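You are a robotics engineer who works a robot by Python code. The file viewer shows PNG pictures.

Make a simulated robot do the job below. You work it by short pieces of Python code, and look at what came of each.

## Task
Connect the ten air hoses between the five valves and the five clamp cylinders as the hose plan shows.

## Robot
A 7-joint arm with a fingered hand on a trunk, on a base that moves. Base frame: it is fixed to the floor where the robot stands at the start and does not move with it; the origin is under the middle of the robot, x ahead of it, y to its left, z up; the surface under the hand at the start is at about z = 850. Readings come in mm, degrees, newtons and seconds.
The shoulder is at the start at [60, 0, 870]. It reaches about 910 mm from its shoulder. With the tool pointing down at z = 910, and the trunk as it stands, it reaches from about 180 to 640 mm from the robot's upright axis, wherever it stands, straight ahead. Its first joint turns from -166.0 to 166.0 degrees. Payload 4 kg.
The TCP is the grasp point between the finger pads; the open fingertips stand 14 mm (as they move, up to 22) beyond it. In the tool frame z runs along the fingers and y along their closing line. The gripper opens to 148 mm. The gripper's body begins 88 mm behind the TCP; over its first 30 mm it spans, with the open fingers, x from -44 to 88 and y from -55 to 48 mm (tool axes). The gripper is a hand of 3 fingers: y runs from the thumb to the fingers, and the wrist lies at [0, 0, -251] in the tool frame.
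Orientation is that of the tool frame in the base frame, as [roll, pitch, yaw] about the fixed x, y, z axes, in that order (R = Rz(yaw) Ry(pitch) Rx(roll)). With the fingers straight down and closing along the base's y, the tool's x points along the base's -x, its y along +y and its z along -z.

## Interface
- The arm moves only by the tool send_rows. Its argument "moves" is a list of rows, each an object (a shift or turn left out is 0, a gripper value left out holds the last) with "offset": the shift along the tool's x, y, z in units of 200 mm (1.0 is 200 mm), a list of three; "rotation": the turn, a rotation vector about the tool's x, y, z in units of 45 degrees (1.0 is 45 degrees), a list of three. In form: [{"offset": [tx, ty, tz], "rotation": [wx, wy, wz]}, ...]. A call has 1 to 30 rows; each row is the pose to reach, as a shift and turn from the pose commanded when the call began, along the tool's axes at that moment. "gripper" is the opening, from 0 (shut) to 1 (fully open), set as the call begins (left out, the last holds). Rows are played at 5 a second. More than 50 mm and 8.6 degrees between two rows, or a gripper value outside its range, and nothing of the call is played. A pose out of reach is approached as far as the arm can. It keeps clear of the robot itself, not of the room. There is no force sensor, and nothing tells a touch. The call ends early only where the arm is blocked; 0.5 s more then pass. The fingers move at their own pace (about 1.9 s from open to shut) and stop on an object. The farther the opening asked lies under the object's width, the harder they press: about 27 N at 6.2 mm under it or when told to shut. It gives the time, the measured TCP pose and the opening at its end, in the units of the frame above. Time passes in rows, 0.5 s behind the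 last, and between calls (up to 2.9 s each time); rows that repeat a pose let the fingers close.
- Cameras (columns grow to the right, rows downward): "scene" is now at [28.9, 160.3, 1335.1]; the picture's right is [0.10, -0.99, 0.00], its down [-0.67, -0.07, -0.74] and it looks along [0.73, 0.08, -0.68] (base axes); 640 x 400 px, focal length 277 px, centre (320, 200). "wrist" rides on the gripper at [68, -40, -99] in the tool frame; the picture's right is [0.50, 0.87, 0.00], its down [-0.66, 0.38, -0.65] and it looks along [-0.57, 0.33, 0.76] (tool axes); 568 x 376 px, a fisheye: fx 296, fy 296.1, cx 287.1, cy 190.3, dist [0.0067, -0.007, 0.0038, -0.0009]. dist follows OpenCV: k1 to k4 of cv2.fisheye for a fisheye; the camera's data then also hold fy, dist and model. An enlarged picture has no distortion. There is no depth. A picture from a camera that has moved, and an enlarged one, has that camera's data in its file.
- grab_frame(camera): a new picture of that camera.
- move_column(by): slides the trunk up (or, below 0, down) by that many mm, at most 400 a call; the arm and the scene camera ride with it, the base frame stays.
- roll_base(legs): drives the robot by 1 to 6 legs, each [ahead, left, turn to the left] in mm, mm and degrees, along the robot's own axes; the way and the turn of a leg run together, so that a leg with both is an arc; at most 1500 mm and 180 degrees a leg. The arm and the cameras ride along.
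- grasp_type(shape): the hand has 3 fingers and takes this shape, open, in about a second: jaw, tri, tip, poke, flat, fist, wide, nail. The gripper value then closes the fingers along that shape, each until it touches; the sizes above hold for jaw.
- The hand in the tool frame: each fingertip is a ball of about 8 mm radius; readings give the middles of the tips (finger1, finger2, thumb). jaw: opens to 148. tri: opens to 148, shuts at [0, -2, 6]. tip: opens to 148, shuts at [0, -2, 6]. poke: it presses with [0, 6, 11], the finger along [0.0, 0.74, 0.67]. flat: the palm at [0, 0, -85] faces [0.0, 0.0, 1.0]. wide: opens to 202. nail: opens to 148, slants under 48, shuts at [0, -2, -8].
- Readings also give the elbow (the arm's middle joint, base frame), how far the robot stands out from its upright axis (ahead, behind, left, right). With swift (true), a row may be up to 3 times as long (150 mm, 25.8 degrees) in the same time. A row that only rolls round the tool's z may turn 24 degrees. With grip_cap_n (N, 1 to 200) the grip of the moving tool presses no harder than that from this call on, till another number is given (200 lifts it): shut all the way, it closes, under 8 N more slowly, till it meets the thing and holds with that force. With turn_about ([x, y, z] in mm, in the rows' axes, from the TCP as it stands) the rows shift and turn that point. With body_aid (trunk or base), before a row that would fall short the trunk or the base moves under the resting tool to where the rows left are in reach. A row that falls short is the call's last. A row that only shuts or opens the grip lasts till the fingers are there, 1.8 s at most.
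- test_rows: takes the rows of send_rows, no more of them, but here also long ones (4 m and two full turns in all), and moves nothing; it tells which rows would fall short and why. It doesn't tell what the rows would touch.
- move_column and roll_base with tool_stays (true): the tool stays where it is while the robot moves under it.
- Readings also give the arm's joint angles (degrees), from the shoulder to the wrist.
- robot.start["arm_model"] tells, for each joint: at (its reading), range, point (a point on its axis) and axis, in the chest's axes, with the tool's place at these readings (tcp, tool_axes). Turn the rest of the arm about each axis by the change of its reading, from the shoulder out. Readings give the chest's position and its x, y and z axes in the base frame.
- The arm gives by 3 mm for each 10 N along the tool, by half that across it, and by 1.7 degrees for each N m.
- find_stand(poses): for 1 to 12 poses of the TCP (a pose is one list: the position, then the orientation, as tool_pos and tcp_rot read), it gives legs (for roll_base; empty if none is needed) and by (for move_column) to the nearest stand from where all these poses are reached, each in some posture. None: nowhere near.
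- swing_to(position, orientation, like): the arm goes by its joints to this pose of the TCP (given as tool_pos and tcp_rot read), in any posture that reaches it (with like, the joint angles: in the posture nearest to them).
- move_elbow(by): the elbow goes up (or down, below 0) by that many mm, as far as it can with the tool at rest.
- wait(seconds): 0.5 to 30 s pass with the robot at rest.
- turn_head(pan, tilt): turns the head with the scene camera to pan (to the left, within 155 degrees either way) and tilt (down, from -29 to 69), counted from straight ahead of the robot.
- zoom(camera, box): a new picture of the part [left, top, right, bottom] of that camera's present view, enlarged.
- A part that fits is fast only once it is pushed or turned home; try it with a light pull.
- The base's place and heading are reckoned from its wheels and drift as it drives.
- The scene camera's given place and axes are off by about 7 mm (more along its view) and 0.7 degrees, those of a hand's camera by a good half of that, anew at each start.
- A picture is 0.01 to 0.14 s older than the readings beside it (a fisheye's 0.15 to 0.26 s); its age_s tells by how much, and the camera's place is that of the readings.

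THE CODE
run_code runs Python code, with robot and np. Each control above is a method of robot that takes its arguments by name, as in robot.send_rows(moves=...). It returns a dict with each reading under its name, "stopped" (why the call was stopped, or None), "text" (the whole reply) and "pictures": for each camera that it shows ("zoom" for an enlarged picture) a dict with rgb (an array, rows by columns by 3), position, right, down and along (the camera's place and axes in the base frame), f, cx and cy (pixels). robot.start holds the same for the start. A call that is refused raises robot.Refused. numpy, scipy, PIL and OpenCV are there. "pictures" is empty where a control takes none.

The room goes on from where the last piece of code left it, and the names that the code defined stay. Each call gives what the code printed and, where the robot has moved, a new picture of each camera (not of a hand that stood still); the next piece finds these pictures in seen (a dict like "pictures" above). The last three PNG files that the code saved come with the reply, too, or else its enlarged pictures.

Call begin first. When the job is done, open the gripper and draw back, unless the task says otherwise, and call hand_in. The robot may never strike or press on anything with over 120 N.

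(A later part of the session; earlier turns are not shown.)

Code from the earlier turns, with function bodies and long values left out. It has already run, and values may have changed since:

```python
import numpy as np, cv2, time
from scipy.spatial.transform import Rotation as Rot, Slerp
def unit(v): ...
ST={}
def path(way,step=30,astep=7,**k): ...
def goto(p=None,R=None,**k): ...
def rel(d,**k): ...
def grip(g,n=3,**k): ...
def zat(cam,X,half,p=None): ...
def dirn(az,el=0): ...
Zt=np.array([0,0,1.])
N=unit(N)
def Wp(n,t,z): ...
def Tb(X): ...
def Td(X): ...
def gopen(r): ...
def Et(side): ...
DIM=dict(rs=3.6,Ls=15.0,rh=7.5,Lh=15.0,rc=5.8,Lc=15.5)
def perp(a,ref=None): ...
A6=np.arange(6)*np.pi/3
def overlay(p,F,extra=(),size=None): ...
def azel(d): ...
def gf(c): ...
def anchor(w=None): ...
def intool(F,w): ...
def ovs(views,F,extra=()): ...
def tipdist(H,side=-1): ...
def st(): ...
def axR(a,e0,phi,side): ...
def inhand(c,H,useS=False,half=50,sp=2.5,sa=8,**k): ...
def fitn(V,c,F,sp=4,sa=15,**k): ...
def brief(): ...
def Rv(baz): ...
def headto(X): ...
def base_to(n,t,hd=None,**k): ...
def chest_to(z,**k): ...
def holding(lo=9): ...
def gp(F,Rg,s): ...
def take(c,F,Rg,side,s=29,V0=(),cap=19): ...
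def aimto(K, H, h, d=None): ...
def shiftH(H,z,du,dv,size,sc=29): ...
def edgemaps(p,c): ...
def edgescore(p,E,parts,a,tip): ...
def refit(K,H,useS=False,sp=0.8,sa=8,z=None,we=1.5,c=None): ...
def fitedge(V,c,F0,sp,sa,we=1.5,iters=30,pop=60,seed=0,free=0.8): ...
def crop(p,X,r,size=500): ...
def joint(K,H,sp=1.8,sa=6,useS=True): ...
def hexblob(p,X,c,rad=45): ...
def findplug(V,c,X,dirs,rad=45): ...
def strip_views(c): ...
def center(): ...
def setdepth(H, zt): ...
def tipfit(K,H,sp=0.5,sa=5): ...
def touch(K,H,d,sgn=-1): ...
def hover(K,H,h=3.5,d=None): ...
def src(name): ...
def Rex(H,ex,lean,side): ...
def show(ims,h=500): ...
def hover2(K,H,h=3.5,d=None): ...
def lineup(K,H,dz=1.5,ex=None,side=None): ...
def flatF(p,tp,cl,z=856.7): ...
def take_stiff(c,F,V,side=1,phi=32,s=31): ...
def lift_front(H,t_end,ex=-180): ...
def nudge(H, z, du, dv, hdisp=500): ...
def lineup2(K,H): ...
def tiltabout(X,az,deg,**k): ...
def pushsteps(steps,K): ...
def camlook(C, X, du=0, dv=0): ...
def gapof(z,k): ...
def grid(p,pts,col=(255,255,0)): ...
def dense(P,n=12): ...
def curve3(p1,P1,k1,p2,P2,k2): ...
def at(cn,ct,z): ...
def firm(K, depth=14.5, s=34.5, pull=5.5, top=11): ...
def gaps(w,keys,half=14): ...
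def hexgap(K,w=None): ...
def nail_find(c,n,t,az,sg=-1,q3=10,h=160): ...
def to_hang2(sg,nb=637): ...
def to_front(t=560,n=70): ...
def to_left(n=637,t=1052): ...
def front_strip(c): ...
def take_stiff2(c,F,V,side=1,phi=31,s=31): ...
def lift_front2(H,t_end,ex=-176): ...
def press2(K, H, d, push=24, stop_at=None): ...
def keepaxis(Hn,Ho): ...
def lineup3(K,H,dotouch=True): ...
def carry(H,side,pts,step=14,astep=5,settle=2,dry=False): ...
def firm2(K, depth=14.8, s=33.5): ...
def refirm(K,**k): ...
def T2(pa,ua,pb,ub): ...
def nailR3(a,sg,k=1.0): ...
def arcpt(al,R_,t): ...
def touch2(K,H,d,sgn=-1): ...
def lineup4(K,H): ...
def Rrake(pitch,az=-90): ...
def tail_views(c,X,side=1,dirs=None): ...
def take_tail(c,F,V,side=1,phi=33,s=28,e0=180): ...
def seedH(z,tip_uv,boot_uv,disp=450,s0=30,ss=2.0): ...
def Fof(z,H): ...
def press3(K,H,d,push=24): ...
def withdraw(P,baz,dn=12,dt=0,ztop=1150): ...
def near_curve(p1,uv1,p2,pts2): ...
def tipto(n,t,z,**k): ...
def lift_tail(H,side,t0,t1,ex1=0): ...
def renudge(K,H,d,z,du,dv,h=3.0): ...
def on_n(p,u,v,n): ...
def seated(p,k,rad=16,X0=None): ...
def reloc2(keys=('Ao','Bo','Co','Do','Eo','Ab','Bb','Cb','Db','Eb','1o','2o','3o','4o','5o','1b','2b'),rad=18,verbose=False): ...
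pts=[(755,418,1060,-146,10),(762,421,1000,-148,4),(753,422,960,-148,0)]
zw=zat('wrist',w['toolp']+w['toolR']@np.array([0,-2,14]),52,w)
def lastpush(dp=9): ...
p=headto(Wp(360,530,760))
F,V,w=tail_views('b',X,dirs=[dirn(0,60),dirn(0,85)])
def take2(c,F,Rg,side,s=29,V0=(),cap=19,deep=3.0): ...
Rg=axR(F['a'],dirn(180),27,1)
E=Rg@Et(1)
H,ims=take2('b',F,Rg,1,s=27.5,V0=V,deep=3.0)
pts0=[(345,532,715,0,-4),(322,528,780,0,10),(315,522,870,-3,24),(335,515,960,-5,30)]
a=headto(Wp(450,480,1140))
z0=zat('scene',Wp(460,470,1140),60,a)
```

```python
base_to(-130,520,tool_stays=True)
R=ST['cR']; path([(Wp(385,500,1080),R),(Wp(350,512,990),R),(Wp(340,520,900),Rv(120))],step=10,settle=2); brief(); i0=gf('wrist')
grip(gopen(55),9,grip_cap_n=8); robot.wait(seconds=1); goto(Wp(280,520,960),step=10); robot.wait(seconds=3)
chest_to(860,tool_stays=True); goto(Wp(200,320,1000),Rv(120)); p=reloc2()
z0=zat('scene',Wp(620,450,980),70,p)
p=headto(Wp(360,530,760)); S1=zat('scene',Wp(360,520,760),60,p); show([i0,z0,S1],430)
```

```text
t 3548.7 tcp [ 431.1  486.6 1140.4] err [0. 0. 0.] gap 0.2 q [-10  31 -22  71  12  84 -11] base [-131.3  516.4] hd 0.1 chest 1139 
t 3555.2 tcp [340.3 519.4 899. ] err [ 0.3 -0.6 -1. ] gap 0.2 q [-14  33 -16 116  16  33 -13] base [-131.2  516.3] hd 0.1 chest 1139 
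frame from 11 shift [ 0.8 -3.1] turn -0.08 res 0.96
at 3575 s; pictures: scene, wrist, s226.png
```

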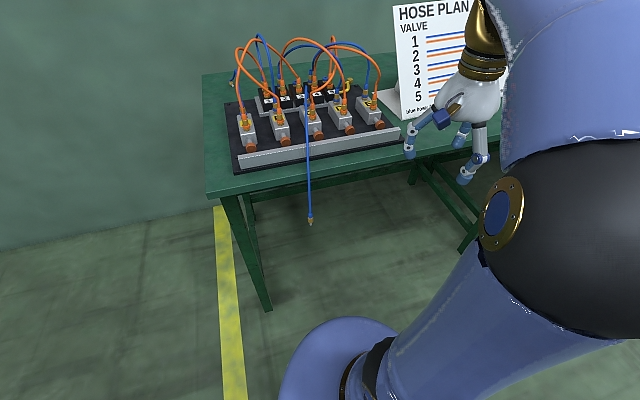

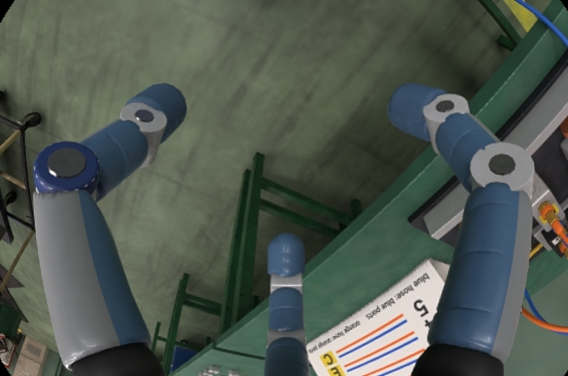

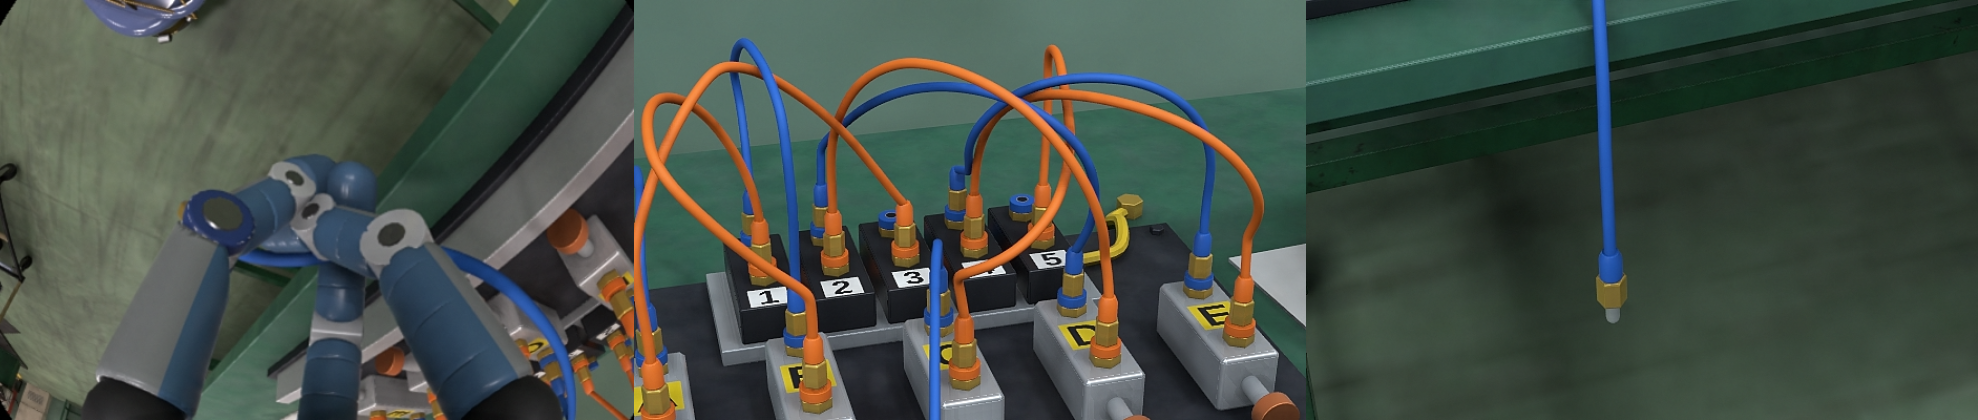

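```python
k=400/430; X=on_n(S1,(1612-1306)*k,292*k,356); x=Tb(X); print(x)
assert 320<x[0]<390 and 450<x[1]<600 and 620<x[2]<790
base_to(-150,600); p=reloc2(); X=Wp(*x)
F,V,w=tail_views('b',X,dirs=[dirn(0,60),dirn(0,85)])
i0=ovs(V,F); rel(-12*N,step=8)
Rg=axR(F['a'],dirn(180),29,1); E=Rg@Et(1)
goto(gp(F,Rg,28)+42*E-10*Rg[:,2],Rg,step=10)
H,ims=take2('b',F,Rg,1,s=29,V0=V,deep=2.0,cap=16); brief()
show(i0+ims,400)
```

```text
[356.  539.6 712. ]
t 3576.7 tcp [ 182.1  407.6 1001.6] err [0. 0. 0.] gap 95.1 q [-10  -5 -41  91  -3  93 -32] base [-153.4  604.5] hd -0.1 chest 863 
frame from 13 shift [-0.6  0.1] turn 0.01 res 1.91
hex at [349.8 539.3 714.6] [0.15, 0.15]
tip [346.4 539.9 695.6] hosedir az,el [-12.4  82.2] score 857
t 3586.9 tcp [314.4 526.9 758.2] err [ 0.2 -0.5  1.4] gap 43.2 q [ -5   9 -19 124  11  33 -76] base [-152.8  604.2] hd -0.1 chest 863 
tip [346.6 540.  694.9] hosedir az,el [-12.   82.6] score 1212
gap 24.6 r [19.7 19.6 20.3] z [5.5 6.1 6.4] tcp [349.6 537.9 731.7] err [-0.3 -1.1  1.8]
gap 9.1 r [10.5 12.9  6.2] z [4.2 6.  3.2] tcp [349.5 538.  731.7] err [-0.5 -1.   1.7]
tip [356.8 539.2 698.5] hosedir az,el [-167.8   84.4] score 107 | in tool [ 0.2 -5.1 33.6] [0.009, 0.271, -0.963] phi 15.7
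s [30.6 29.7 29. ] up [ 0.2 -4.2  9.3] lat [  9.6 -11.3  -0.3] d [ 9.6 12.1  9.3]
t 3599.5 tcp [348.1 537.9 731.5] err [-1.8 -1.1  1.6] gap 9.1 q [-11  15 -24 125  30  24 -37] base [-152.8  604.2] hd -0.1 chest 863
at 3600 s; pictures: scene, wrist, s227.png
```

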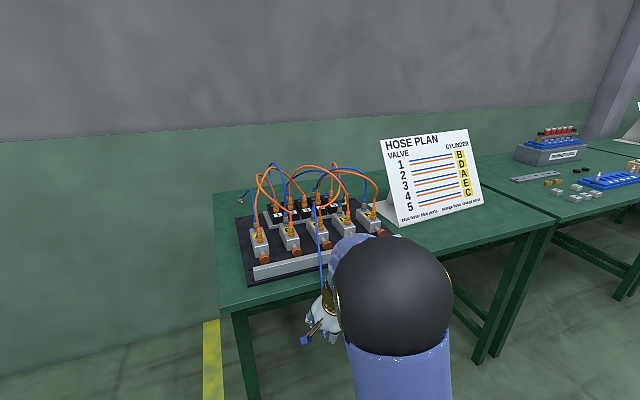

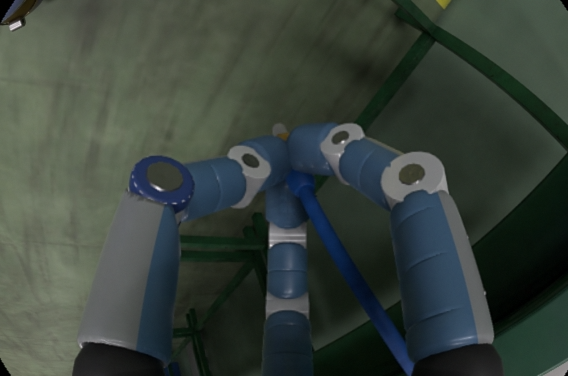

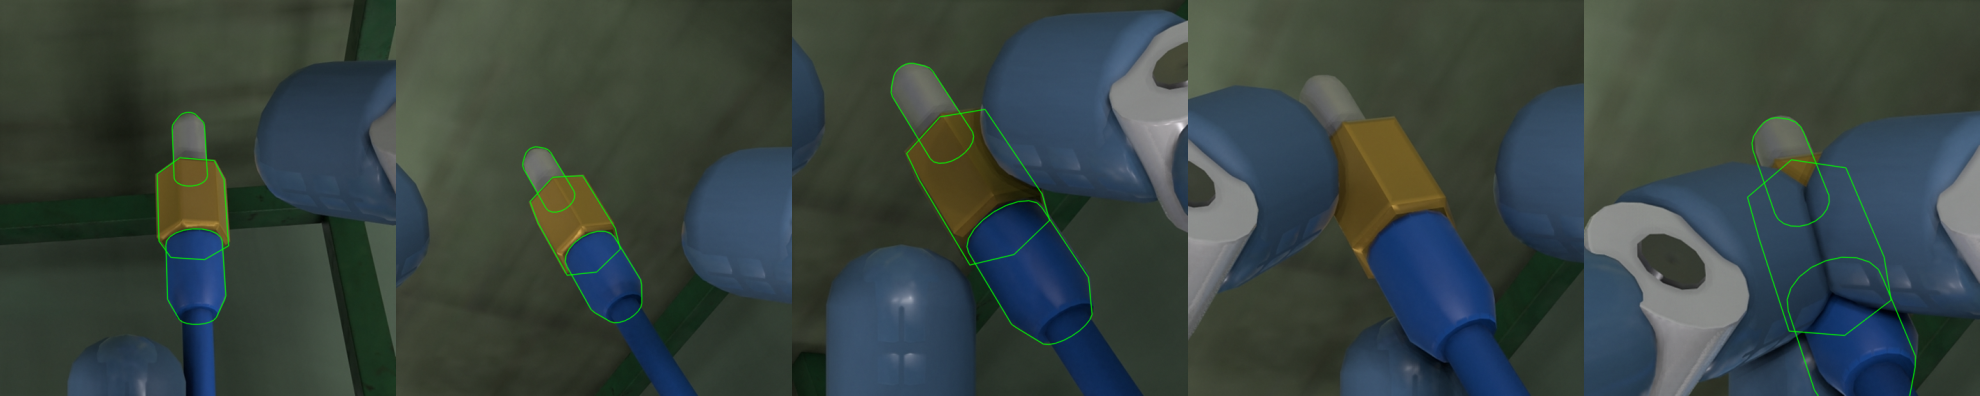

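```python
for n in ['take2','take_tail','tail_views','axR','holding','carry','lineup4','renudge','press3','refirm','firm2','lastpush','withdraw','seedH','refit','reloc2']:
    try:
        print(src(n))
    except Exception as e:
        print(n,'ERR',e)
brief()
```

```text
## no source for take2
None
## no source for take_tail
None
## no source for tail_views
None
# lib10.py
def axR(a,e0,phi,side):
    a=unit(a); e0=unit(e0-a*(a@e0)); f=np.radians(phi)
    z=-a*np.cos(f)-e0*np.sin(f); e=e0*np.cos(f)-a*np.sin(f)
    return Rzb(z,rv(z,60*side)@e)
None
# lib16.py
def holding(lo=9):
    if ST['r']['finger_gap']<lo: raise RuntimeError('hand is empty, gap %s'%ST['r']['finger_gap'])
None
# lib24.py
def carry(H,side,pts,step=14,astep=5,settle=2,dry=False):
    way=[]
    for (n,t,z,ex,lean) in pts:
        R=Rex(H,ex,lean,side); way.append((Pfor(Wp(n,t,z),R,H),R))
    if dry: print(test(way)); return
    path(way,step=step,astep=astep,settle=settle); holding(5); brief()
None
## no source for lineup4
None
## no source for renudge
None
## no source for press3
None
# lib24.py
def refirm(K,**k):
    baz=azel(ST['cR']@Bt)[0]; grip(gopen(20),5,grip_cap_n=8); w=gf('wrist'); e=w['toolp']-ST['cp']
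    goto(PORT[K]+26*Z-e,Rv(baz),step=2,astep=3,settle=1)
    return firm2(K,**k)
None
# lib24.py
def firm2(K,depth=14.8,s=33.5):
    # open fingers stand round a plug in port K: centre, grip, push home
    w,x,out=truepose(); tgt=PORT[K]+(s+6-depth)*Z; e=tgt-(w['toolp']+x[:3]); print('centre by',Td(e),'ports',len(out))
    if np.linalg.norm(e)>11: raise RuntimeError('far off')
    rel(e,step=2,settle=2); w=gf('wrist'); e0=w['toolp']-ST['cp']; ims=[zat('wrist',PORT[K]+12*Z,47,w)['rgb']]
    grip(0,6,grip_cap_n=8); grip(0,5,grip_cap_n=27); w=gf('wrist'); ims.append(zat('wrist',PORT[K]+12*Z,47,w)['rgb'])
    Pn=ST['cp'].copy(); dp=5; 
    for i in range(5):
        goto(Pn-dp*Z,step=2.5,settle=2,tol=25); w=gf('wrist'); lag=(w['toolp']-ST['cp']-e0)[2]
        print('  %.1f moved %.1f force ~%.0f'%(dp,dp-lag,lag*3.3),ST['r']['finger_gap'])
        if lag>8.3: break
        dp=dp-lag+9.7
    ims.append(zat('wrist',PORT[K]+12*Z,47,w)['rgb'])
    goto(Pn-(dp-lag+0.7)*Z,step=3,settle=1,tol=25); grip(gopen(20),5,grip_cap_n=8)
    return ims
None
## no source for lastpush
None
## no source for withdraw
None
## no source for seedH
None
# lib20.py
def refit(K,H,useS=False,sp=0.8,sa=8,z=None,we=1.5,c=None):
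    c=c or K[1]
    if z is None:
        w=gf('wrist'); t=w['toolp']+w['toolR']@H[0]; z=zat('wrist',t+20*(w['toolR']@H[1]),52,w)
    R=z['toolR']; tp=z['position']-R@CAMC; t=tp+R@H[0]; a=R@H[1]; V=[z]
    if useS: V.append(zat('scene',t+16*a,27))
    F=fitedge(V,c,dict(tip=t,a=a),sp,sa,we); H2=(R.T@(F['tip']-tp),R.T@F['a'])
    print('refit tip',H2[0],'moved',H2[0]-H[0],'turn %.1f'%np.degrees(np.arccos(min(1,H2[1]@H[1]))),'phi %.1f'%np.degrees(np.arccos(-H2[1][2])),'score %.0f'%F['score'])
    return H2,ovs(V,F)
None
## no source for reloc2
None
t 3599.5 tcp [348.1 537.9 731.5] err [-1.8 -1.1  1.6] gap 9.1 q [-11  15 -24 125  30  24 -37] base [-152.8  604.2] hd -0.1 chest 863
at 3600 s; pictures: none, as the robot has not moved
```

```python
import inspect,dis
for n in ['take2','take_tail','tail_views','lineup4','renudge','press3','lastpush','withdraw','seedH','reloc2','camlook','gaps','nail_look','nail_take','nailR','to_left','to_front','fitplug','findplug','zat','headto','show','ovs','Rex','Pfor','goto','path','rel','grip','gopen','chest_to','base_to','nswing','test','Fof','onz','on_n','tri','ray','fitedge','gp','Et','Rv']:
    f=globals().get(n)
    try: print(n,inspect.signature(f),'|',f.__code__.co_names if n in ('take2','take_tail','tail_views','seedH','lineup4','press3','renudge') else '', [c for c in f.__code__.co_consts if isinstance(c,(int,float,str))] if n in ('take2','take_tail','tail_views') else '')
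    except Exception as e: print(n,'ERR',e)
w=gf('wrist'); z=zat('wrist',w['toolp']+w['toolR']@[0,-2,6],70,w); s=zat('scene',w['toolp'],150)
show([z['rgb'],s['rgb']],500)
```

```text
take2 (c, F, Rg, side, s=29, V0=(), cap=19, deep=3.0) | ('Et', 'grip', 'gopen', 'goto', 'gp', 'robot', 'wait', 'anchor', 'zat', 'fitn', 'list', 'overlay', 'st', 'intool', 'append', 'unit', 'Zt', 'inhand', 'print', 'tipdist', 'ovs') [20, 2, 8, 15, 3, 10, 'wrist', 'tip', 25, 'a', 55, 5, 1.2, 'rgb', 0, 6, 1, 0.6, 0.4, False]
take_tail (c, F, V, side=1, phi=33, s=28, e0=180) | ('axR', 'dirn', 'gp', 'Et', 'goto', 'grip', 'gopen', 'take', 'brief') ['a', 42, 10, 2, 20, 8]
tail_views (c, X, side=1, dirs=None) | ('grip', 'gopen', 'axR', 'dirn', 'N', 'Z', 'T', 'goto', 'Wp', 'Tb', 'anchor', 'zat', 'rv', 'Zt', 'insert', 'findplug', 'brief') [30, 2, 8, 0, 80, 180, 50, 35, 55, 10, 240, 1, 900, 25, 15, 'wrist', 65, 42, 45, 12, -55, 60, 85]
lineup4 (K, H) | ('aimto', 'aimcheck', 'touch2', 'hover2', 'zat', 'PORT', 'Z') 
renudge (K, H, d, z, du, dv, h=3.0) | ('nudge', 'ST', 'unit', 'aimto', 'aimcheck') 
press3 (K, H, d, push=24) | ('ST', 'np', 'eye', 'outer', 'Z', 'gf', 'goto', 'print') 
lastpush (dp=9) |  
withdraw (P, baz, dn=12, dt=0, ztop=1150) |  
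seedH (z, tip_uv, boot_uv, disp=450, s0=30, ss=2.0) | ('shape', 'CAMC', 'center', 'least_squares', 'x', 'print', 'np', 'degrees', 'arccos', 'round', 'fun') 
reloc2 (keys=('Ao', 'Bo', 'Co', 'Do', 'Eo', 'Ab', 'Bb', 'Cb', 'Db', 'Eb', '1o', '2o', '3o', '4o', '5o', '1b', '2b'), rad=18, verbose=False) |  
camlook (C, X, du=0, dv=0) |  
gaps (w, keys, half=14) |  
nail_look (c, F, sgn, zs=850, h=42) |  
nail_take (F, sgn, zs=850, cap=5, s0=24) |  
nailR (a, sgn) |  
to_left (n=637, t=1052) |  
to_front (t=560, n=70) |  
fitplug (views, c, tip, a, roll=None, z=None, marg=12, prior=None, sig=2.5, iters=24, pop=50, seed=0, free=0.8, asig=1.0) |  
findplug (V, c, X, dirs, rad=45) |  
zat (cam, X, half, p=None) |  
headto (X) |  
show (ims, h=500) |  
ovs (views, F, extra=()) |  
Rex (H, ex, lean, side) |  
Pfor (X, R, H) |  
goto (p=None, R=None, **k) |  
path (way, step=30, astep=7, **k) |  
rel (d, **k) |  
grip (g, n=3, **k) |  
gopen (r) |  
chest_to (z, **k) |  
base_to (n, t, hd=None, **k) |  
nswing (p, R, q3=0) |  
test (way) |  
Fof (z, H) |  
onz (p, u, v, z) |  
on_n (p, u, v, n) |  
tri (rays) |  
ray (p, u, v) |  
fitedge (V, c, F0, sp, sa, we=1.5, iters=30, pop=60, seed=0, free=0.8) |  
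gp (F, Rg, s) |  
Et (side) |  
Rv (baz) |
at 3600 s; pictures: s228.png
```

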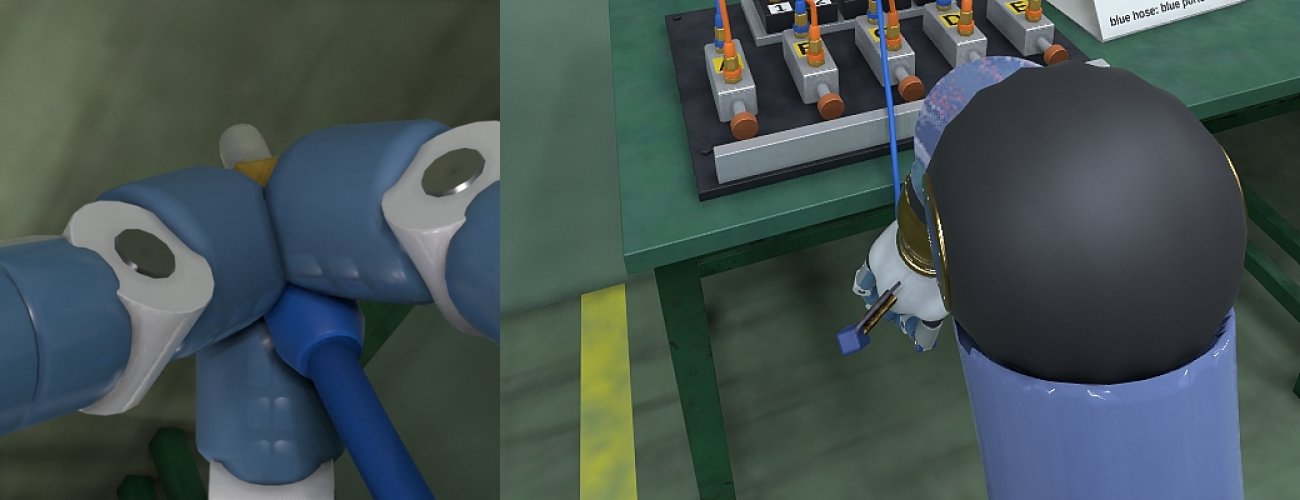

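```python
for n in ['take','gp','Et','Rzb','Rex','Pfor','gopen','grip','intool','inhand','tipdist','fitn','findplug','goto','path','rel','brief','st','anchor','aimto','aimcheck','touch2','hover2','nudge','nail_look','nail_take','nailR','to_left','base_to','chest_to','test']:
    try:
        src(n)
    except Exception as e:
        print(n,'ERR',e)
print(F['tip'],Tb(F['tip']),F['a'], F.keys())
```

```text
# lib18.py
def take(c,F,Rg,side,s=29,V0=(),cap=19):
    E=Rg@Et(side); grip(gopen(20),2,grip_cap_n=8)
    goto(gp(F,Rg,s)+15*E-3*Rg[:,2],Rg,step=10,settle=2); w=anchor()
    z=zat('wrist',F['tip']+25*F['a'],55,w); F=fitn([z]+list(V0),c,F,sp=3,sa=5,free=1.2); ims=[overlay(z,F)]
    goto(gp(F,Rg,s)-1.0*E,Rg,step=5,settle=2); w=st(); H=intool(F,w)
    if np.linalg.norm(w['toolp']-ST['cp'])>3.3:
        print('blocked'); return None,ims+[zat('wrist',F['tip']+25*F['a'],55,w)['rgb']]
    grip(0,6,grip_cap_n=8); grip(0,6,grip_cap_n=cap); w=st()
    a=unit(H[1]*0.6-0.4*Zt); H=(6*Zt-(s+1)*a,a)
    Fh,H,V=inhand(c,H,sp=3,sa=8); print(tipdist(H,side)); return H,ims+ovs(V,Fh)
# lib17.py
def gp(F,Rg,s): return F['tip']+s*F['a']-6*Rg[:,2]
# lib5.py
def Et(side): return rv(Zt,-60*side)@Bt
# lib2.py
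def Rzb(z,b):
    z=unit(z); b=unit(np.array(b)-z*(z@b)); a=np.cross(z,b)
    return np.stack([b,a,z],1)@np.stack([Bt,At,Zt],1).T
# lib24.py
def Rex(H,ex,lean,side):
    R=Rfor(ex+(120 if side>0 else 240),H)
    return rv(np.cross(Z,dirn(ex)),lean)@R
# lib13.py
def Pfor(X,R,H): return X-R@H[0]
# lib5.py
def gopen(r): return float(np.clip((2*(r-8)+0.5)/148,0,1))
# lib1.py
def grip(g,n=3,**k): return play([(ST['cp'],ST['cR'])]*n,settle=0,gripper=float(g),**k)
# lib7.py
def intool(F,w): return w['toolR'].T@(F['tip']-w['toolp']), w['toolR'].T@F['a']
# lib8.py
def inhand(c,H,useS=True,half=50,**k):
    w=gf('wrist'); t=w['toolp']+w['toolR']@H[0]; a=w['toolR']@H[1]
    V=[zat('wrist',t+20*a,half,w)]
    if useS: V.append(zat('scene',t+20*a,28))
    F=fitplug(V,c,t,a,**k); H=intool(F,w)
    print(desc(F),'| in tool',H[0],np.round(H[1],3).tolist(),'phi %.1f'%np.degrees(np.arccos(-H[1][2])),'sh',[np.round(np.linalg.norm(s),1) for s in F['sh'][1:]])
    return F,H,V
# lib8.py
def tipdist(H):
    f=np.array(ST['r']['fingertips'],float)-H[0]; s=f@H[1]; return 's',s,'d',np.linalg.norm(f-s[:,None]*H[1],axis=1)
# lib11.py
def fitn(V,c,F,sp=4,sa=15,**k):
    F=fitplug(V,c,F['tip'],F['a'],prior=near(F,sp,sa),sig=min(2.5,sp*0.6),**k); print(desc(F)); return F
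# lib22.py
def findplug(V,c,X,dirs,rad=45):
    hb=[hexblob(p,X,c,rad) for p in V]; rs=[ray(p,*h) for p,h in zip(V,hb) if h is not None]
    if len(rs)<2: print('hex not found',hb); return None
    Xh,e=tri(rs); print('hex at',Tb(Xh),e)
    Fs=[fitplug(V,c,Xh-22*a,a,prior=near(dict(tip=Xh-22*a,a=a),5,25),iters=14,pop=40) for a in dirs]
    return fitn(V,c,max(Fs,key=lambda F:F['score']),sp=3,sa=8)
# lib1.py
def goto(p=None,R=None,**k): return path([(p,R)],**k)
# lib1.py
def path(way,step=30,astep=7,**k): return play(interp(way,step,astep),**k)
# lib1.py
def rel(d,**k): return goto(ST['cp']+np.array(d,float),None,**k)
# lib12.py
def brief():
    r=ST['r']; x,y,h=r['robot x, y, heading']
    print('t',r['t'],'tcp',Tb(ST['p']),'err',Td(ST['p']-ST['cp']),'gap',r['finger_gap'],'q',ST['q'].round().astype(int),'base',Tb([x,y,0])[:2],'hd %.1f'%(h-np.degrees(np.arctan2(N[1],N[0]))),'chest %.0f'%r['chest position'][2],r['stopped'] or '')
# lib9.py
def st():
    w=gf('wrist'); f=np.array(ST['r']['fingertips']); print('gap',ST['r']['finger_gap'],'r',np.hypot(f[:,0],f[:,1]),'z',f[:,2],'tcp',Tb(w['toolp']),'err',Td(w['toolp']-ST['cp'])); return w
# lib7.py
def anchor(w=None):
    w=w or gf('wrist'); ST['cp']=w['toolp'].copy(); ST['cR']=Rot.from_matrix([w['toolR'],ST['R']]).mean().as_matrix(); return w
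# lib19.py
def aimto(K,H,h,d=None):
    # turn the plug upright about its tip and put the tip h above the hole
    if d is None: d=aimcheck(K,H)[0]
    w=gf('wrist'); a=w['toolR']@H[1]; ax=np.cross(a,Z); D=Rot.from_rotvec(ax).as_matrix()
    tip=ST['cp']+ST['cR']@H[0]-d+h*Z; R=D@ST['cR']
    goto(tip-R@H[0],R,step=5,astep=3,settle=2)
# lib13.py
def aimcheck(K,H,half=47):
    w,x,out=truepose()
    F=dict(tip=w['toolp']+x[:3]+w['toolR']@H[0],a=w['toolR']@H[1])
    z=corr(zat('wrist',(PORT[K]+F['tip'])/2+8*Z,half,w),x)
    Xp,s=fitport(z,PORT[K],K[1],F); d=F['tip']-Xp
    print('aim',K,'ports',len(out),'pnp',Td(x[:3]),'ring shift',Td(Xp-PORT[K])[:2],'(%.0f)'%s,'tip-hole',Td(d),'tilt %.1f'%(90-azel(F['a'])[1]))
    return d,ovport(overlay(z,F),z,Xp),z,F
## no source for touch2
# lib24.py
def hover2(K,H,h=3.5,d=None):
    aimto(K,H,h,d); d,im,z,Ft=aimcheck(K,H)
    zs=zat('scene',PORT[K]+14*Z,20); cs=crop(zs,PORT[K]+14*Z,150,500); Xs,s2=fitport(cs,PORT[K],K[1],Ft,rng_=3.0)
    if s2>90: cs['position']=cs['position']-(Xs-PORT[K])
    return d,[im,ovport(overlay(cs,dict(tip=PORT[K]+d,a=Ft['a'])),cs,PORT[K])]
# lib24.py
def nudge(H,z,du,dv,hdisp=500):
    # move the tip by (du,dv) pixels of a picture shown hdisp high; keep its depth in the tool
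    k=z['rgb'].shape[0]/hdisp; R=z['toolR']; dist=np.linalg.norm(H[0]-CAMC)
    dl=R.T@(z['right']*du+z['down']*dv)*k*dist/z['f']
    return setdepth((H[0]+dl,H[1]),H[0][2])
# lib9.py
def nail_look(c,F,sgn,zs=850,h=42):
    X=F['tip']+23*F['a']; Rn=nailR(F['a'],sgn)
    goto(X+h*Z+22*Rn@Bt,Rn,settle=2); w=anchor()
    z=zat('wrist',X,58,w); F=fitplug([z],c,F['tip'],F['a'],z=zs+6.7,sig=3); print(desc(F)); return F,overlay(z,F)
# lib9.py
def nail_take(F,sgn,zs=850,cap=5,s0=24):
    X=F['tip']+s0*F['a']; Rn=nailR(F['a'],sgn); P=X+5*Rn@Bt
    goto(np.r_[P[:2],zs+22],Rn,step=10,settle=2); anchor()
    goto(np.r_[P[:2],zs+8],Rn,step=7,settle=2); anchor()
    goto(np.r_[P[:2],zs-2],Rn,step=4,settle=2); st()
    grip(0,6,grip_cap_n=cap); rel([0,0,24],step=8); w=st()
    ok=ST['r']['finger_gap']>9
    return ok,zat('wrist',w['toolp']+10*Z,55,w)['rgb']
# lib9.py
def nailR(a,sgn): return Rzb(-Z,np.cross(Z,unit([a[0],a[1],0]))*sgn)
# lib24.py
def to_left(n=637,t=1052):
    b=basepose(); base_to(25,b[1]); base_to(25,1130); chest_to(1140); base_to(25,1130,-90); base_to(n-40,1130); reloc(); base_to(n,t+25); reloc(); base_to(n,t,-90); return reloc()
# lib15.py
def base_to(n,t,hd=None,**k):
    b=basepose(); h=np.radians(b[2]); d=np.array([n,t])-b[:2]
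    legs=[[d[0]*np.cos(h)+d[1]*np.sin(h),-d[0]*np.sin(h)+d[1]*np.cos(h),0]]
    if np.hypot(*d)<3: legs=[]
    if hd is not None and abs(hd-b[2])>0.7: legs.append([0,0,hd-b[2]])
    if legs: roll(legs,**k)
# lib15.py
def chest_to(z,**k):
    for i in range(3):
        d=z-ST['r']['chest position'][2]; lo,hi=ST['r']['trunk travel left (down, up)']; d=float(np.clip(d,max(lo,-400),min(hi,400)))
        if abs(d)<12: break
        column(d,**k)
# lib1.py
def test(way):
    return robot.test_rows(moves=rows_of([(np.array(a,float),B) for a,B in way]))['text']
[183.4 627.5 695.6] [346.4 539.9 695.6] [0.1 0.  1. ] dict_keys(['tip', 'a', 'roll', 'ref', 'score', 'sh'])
at 3600 s; pictures: none, as the robot has not moved
```

```python
grip(gopen(22),6,grip_cap_n=8)
E=ST['cR']@Et(1); print(Td(E),azel(E))
rel(25*E-8*ST['cR'][:,2],step=5,settle=3)
robot.wait(seconds=2)
w=anchor(); st()
X=Wp(347,540,720)
z=zat('wrist',X,65,w); s=zat('scene',X,60)
show([z['rgb'],s['rgb']],500); brief()
```

```text
[-0.9  0.  -0.4] [179.3 -21.4]
gap 29.3 r [22.4 21.9 22.1] z [6.4 6.2 6. ] tcp [323.5 539.6 730.1] err [0. 0. 0.]
t 3604.2 tcp [323.1 540.4 730.4] err [-0.4  0.8  0.3] gap 29.3 q [-11  11 -25 130  29  22 -38] base [-152.8  604.2] hd -0.1 chest 863
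at 3606 s; pictures: scene, wrist, s229.png
```

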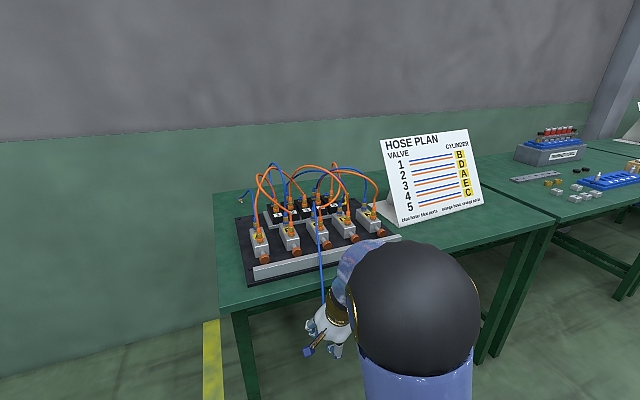

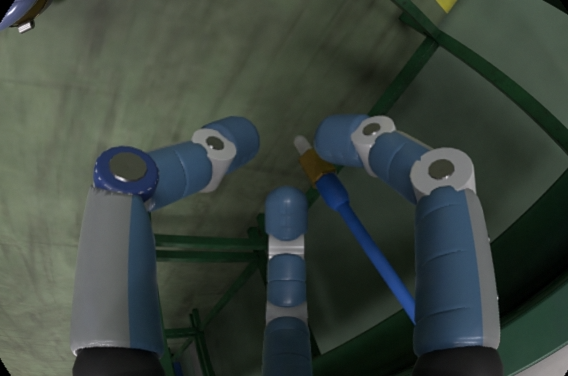

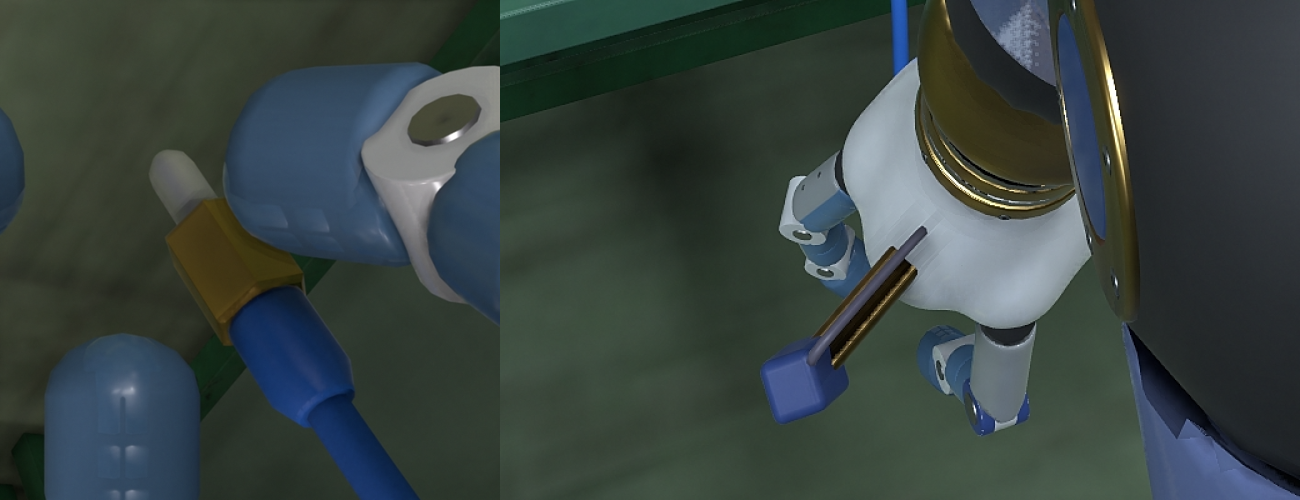

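```python
c='b'
F,V,w=tail_views(c,Wp(347,540,715))
print(Tb(F['tip']),Td(F['a']),azel(F['a']),F['roll'],Td(F['ref']))
show(ovs(V,F),420)
```

```text
hex at [350.2 536.2 714.6] [0.13, 0.13]
tip [346.7 536.7 695.7] hosedir az,el [-9.7 82.3] score 892
t 3613.9 tcp [305.  529.4 758.6] err [-0.4  0.4 -0. ] gap 44.8 q [ -6   7 -20 125  10  34 -76] base [-152.8  604.2] hd -0.1 chest 863 
[346.7 536.7 695.7] [ 0.1 -0.   1. ] [-9.7 82.3] 0.8563391457789198 [ 0.6  0.8 -0.1]
at 3614 s; pictures: scene, wrist, s230.png
```

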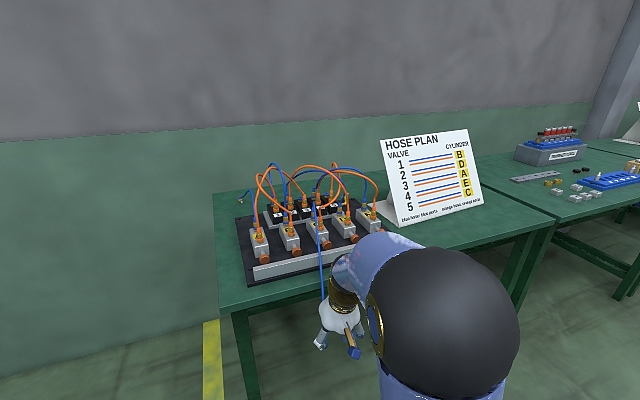

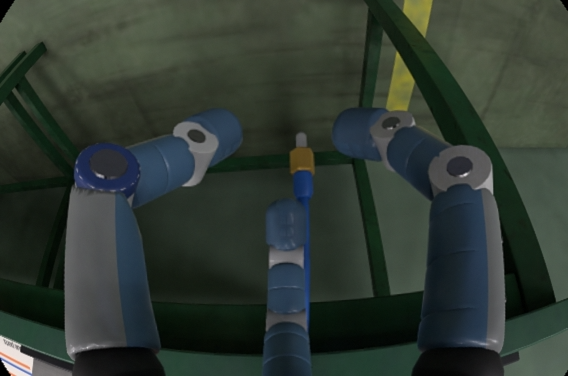

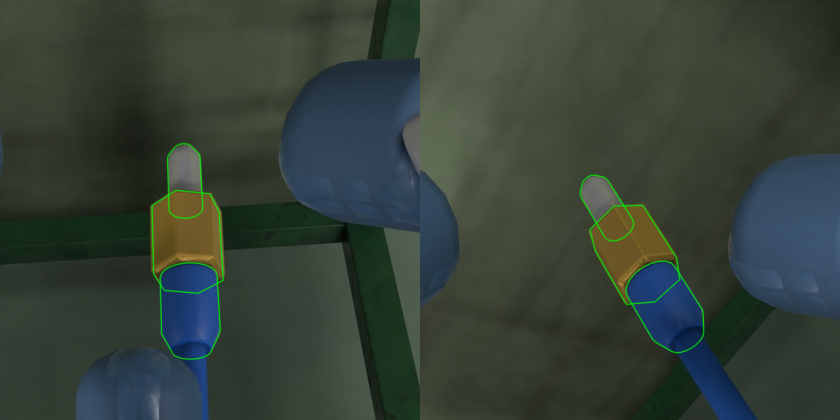

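```python
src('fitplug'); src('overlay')
import re
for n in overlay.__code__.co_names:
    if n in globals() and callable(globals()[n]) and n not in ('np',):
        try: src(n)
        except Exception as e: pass
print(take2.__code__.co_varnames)
import dis
print([ (i.opname,i.argrepr) for i in dis.get_instructions(take2) if i.opname not in ('CACHE','RESUME','PRECALL','PUSH_NULL','POP_TOP')][:400] and ' '.join(i.argrepr for i in dis.get_instructions(take2) if i.argrepr))
```

```text
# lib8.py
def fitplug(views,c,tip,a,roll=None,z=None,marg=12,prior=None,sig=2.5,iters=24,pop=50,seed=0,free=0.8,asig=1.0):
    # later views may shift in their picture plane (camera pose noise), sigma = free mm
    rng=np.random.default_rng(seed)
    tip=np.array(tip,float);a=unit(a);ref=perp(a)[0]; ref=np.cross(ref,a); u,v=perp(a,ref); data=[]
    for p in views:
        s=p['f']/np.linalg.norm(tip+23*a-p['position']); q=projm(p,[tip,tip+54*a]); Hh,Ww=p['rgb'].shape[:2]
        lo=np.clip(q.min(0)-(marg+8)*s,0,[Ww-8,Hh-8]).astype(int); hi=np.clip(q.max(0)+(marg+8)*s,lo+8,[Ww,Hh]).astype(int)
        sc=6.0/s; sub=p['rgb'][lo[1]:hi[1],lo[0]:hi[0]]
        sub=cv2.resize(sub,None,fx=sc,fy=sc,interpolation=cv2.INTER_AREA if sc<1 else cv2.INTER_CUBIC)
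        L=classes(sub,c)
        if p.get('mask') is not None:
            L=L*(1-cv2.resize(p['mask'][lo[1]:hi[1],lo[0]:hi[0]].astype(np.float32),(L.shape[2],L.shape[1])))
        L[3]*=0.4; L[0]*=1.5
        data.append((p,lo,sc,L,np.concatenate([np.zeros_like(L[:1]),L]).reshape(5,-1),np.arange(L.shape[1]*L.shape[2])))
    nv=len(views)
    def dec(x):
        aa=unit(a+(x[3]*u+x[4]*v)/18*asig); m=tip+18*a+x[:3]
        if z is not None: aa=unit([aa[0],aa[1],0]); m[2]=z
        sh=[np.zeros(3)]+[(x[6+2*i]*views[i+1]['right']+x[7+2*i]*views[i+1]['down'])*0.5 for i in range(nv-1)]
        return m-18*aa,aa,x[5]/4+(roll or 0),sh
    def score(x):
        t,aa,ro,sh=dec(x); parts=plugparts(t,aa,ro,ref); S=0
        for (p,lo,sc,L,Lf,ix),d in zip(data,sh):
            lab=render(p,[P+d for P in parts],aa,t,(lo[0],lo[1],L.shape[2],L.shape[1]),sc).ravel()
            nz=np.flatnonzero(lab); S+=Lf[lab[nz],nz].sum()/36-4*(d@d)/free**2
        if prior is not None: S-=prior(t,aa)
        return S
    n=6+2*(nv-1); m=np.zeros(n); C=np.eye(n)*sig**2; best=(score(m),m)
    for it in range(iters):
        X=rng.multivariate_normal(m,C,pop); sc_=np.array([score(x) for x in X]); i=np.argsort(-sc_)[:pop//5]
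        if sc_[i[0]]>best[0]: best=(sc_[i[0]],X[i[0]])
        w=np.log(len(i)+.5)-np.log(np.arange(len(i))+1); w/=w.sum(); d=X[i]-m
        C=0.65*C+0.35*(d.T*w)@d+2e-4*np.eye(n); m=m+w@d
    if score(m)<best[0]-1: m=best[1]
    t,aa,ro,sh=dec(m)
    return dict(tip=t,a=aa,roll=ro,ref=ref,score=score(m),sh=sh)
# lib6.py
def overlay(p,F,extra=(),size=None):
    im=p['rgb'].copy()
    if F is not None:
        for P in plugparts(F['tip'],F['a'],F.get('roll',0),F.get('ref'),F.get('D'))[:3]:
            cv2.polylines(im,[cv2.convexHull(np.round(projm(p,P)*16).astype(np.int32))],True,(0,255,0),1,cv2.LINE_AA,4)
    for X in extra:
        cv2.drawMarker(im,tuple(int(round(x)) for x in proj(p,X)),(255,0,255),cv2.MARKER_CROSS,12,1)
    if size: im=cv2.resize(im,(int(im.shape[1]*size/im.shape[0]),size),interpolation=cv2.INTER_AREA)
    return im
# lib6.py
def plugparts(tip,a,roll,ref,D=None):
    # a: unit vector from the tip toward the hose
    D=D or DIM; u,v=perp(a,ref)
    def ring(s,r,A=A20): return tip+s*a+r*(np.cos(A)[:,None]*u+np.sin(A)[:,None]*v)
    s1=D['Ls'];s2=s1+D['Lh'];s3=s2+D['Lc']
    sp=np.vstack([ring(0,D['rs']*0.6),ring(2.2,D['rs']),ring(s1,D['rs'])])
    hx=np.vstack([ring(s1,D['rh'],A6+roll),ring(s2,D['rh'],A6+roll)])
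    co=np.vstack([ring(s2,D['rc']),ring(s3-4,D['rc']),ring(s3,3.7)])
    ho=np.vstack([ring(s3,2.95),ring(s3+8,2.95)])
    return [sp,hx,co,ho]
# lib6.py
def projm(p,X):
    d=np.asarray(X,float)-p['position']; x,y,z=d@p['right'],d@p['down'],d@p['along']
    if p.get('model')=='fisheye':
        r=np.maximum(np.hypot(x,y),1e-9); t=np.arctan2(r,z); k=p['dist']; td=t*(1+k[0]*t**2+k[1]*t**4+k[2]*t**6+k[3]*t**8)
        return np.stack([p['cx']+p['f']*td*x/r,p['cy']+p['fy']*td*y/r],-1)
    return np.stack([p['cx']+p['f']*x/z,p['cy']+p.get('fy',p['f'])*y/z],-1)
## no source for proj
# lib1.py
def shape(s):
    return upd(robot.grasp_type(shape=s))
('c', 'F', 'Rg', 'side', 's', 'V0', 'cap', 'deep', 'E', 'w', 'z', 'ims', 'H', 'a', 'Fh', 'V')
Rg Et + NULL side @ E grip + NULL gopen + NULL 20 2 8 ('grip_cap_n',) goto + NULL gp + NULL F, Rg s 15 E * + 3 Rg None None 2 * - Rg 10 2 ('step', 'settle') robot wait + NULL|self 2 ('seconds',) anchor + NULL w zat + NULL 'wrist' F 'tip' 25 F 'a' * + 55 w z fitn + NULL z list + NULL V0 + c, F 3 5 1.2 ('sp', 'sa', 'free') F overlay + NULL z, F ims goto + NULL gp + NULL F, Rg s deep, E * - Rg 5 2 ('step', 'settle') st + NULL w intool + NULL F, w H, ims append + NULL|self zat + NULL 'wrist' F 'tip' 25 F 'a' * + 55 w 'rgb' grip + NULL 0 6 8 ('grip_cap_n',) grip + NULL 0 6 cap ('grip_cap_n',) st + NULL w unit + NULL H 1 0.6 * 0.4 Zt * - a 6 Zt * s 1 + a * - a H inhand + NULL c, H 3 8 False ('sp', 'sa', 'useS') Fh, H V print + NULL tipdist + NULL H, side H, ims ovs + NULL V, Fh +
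at 3614 s; pictures: none, as the robot has not moved
```

```python
print(DIM, np.degrees(A6))
def corners(F):
    u,v=perp(F['a'],F['ref']); return np.sort([azel(np.cos(A)*u+np.sin(A)*v)[0] for A in A6+F['roll']]).round()
print(corners(F))
show([V[0]['rgb'],V[1]['rgb']],650)
```

```text
{'rs': 3.45, 'Ls': 15.0, 'rh': 7.05, 'Lh': 16.0, 'rc': 5.6, 'Lc': 16.0} [  0.  60. 120. 180. 240. 300.]
[-165. -105.  -46.   15.   75.  134.]
at 3614 s; pictures: s231.png
```

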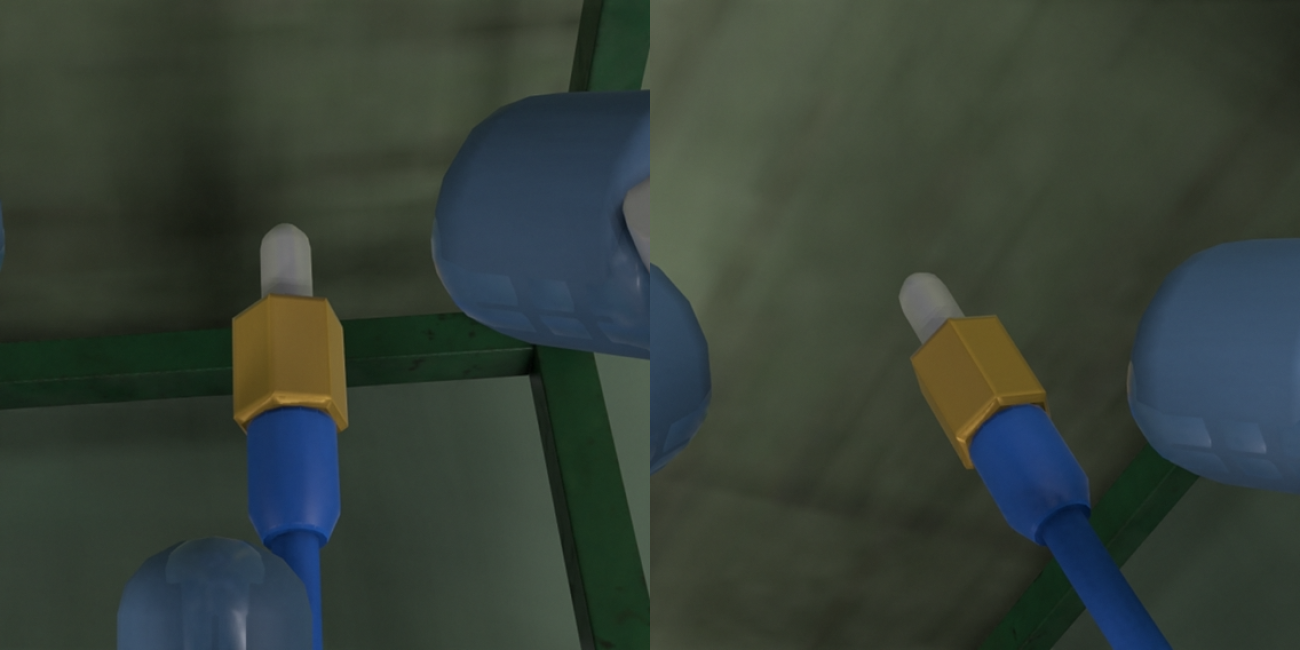

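```python
Rg=axR(F['a'],dirn(165),30,1); E=Rg@Et(1)
goto(gp(F,Rg,26)+42*E,Rg,step=10,settle=2)
H,ims=take2(c,F,Rg,1,s=26,V0=V,cap=16,deep=1.5)
brief(); show(ims,420)
```

```text
tip [346.5 537.1 695.8] hosedir az,el [-9.2 81.9] score 1247
gap 23.5 r [19.8 19.1 19.5] z [5.2 5.6 6.5] tcp [350.9 536.8 730.4] err [1.7 0.  2.7]
gap 9.9 r [11.4 11.6 10.9] z [5.7 5.6 5.2] tcp [351.  536.9 730.2] err [1.7 0.1 2.5]
tip [354.2 536.6 696.4] hosedir az,el [134.5  87.2] score 252 | in tool [ 0.7 -9.9 32.4] [0.019, 0.341, -0.94] phi 20.0
s [30.7 30.4 25.2] up [-5.9 -5.9 10.2] lat [  8.3 -11.2  -1.7] d [10.2 12.6 10.4]
t 3625.3 tcp [350.7 537.2 729.6] err [1.5 0.4 1.9] gap 9.9 q [-25  16 -35 126  17  20  -7] base [-152.8  604.2] hd -0.1 chest 863
at 3625 s; pictures: scene, wrist, s232.png
```

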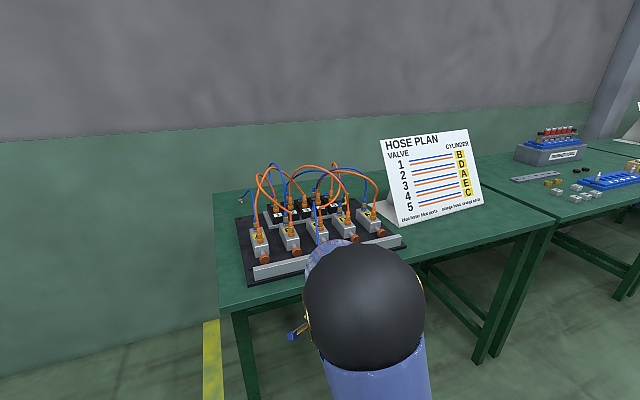

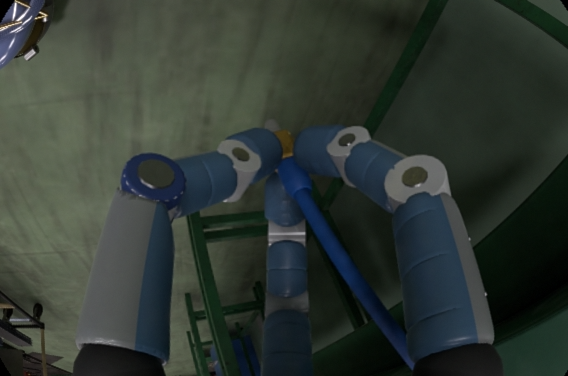

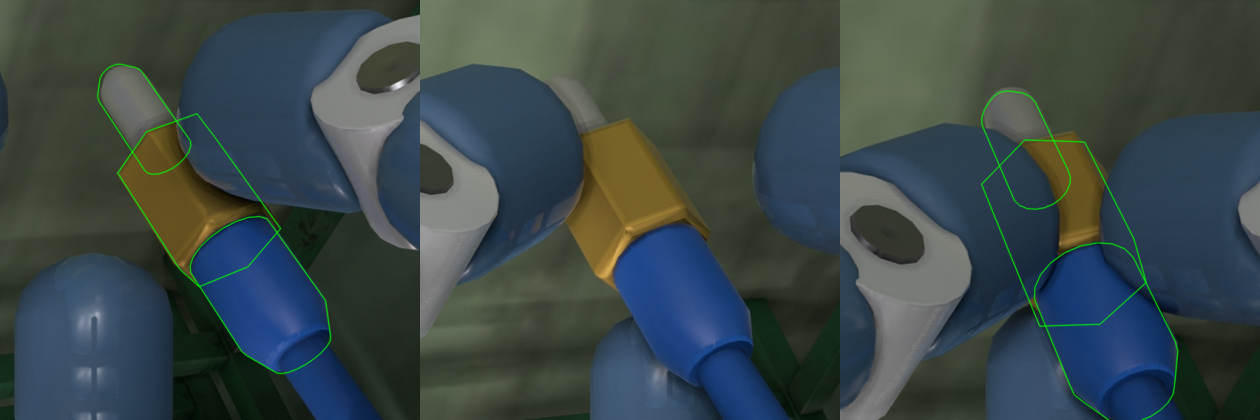

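```python
robot.wait(seconds=4); w=anchor(); grip(0,2); st()
zw=zat('wrist',w['toolp']+w['toolR']@[0,-2,14],52,w)
show([zw['rgb']],700)
```

```text
gap 9.8 r [11.4 11.6 10.9] z [5.7 5.6 5.2] tcp [351.  536.9 730.1] err [0. 0. 0.]
at 3630 s; pictures: scene, wrist, s233.png
```

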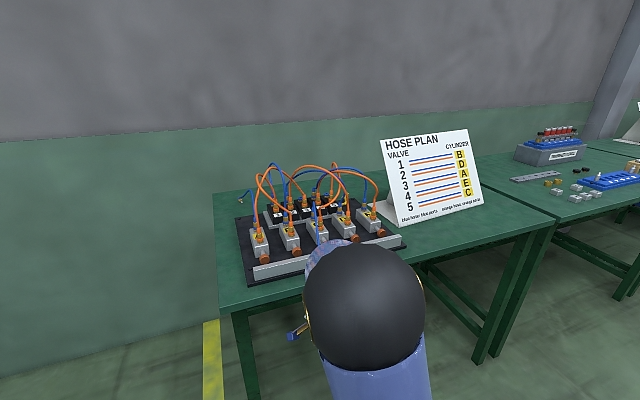

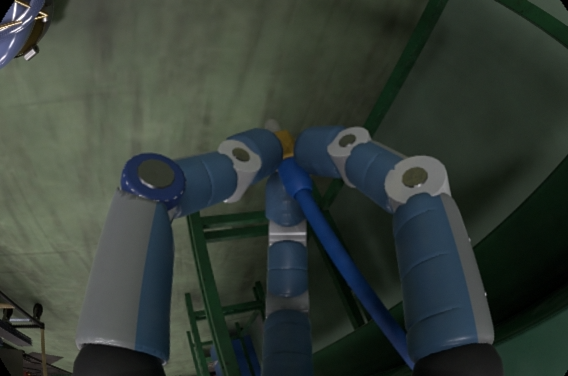

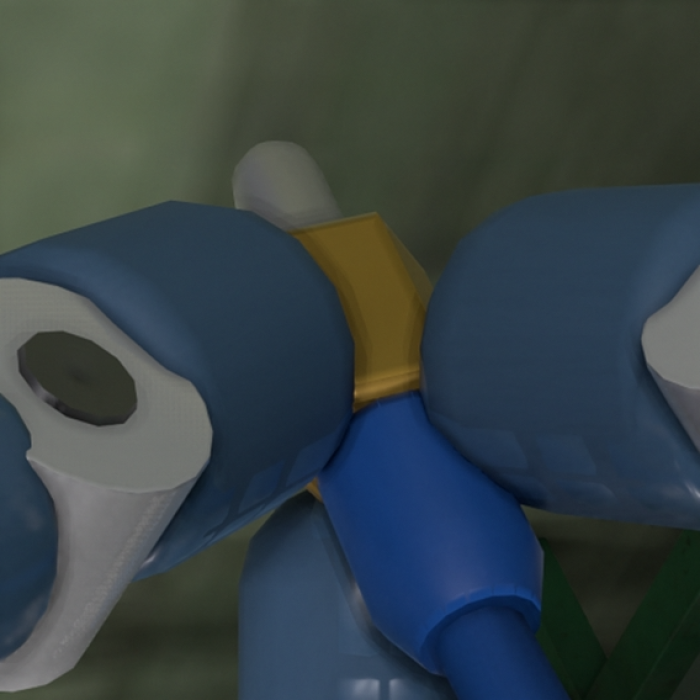

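```python
K='5b'
H0=seedH(zw,(274,178),(484,642),700)
H,ims=refit(K,H0,z=zw,sp=.6,sa=4)
w=gf('wrist'); print(Tb(w['toolp']+w['toolR']@H[0]),azel(w['toolR']@H[1]))
p1=[(348,533,715,-12,-2),(324,528,780,-5,10),(315,522,870,-3,24),(335,515,960,-5,30)]
carry(H,1,p1,dry=True)
print(np.degrees(Rot.from_matrix(Rex(H,-15,0,1)@ST['cR'].T).as_rotvec()))
show(ims,500)
```

```text
seed [  1.6 -10.4  33. ] phi 22.3 [-0.   0.4 30.3  1.   0.8] [-0.1  0.1 -0.4  0.2  0.2  1.4  1.1]
refit tip [ 0.9 -9.8 33.2] moved [-0.6  0.6  0.2] turn 2.0 phi 21.1 score 307
[354.6 536.7 695.7] [143.2  88.7]
every row is in reach
fingertips at the last pose, as now bent (base frame): [[196.0, 613.0, 984.0], [199.0, 594.0, 984.0], [181.0, 601.0, 987.0]]
[ 0.5  1.3 -0.1]
at 3630 s; pictures: scene, wrist, s234.png
```

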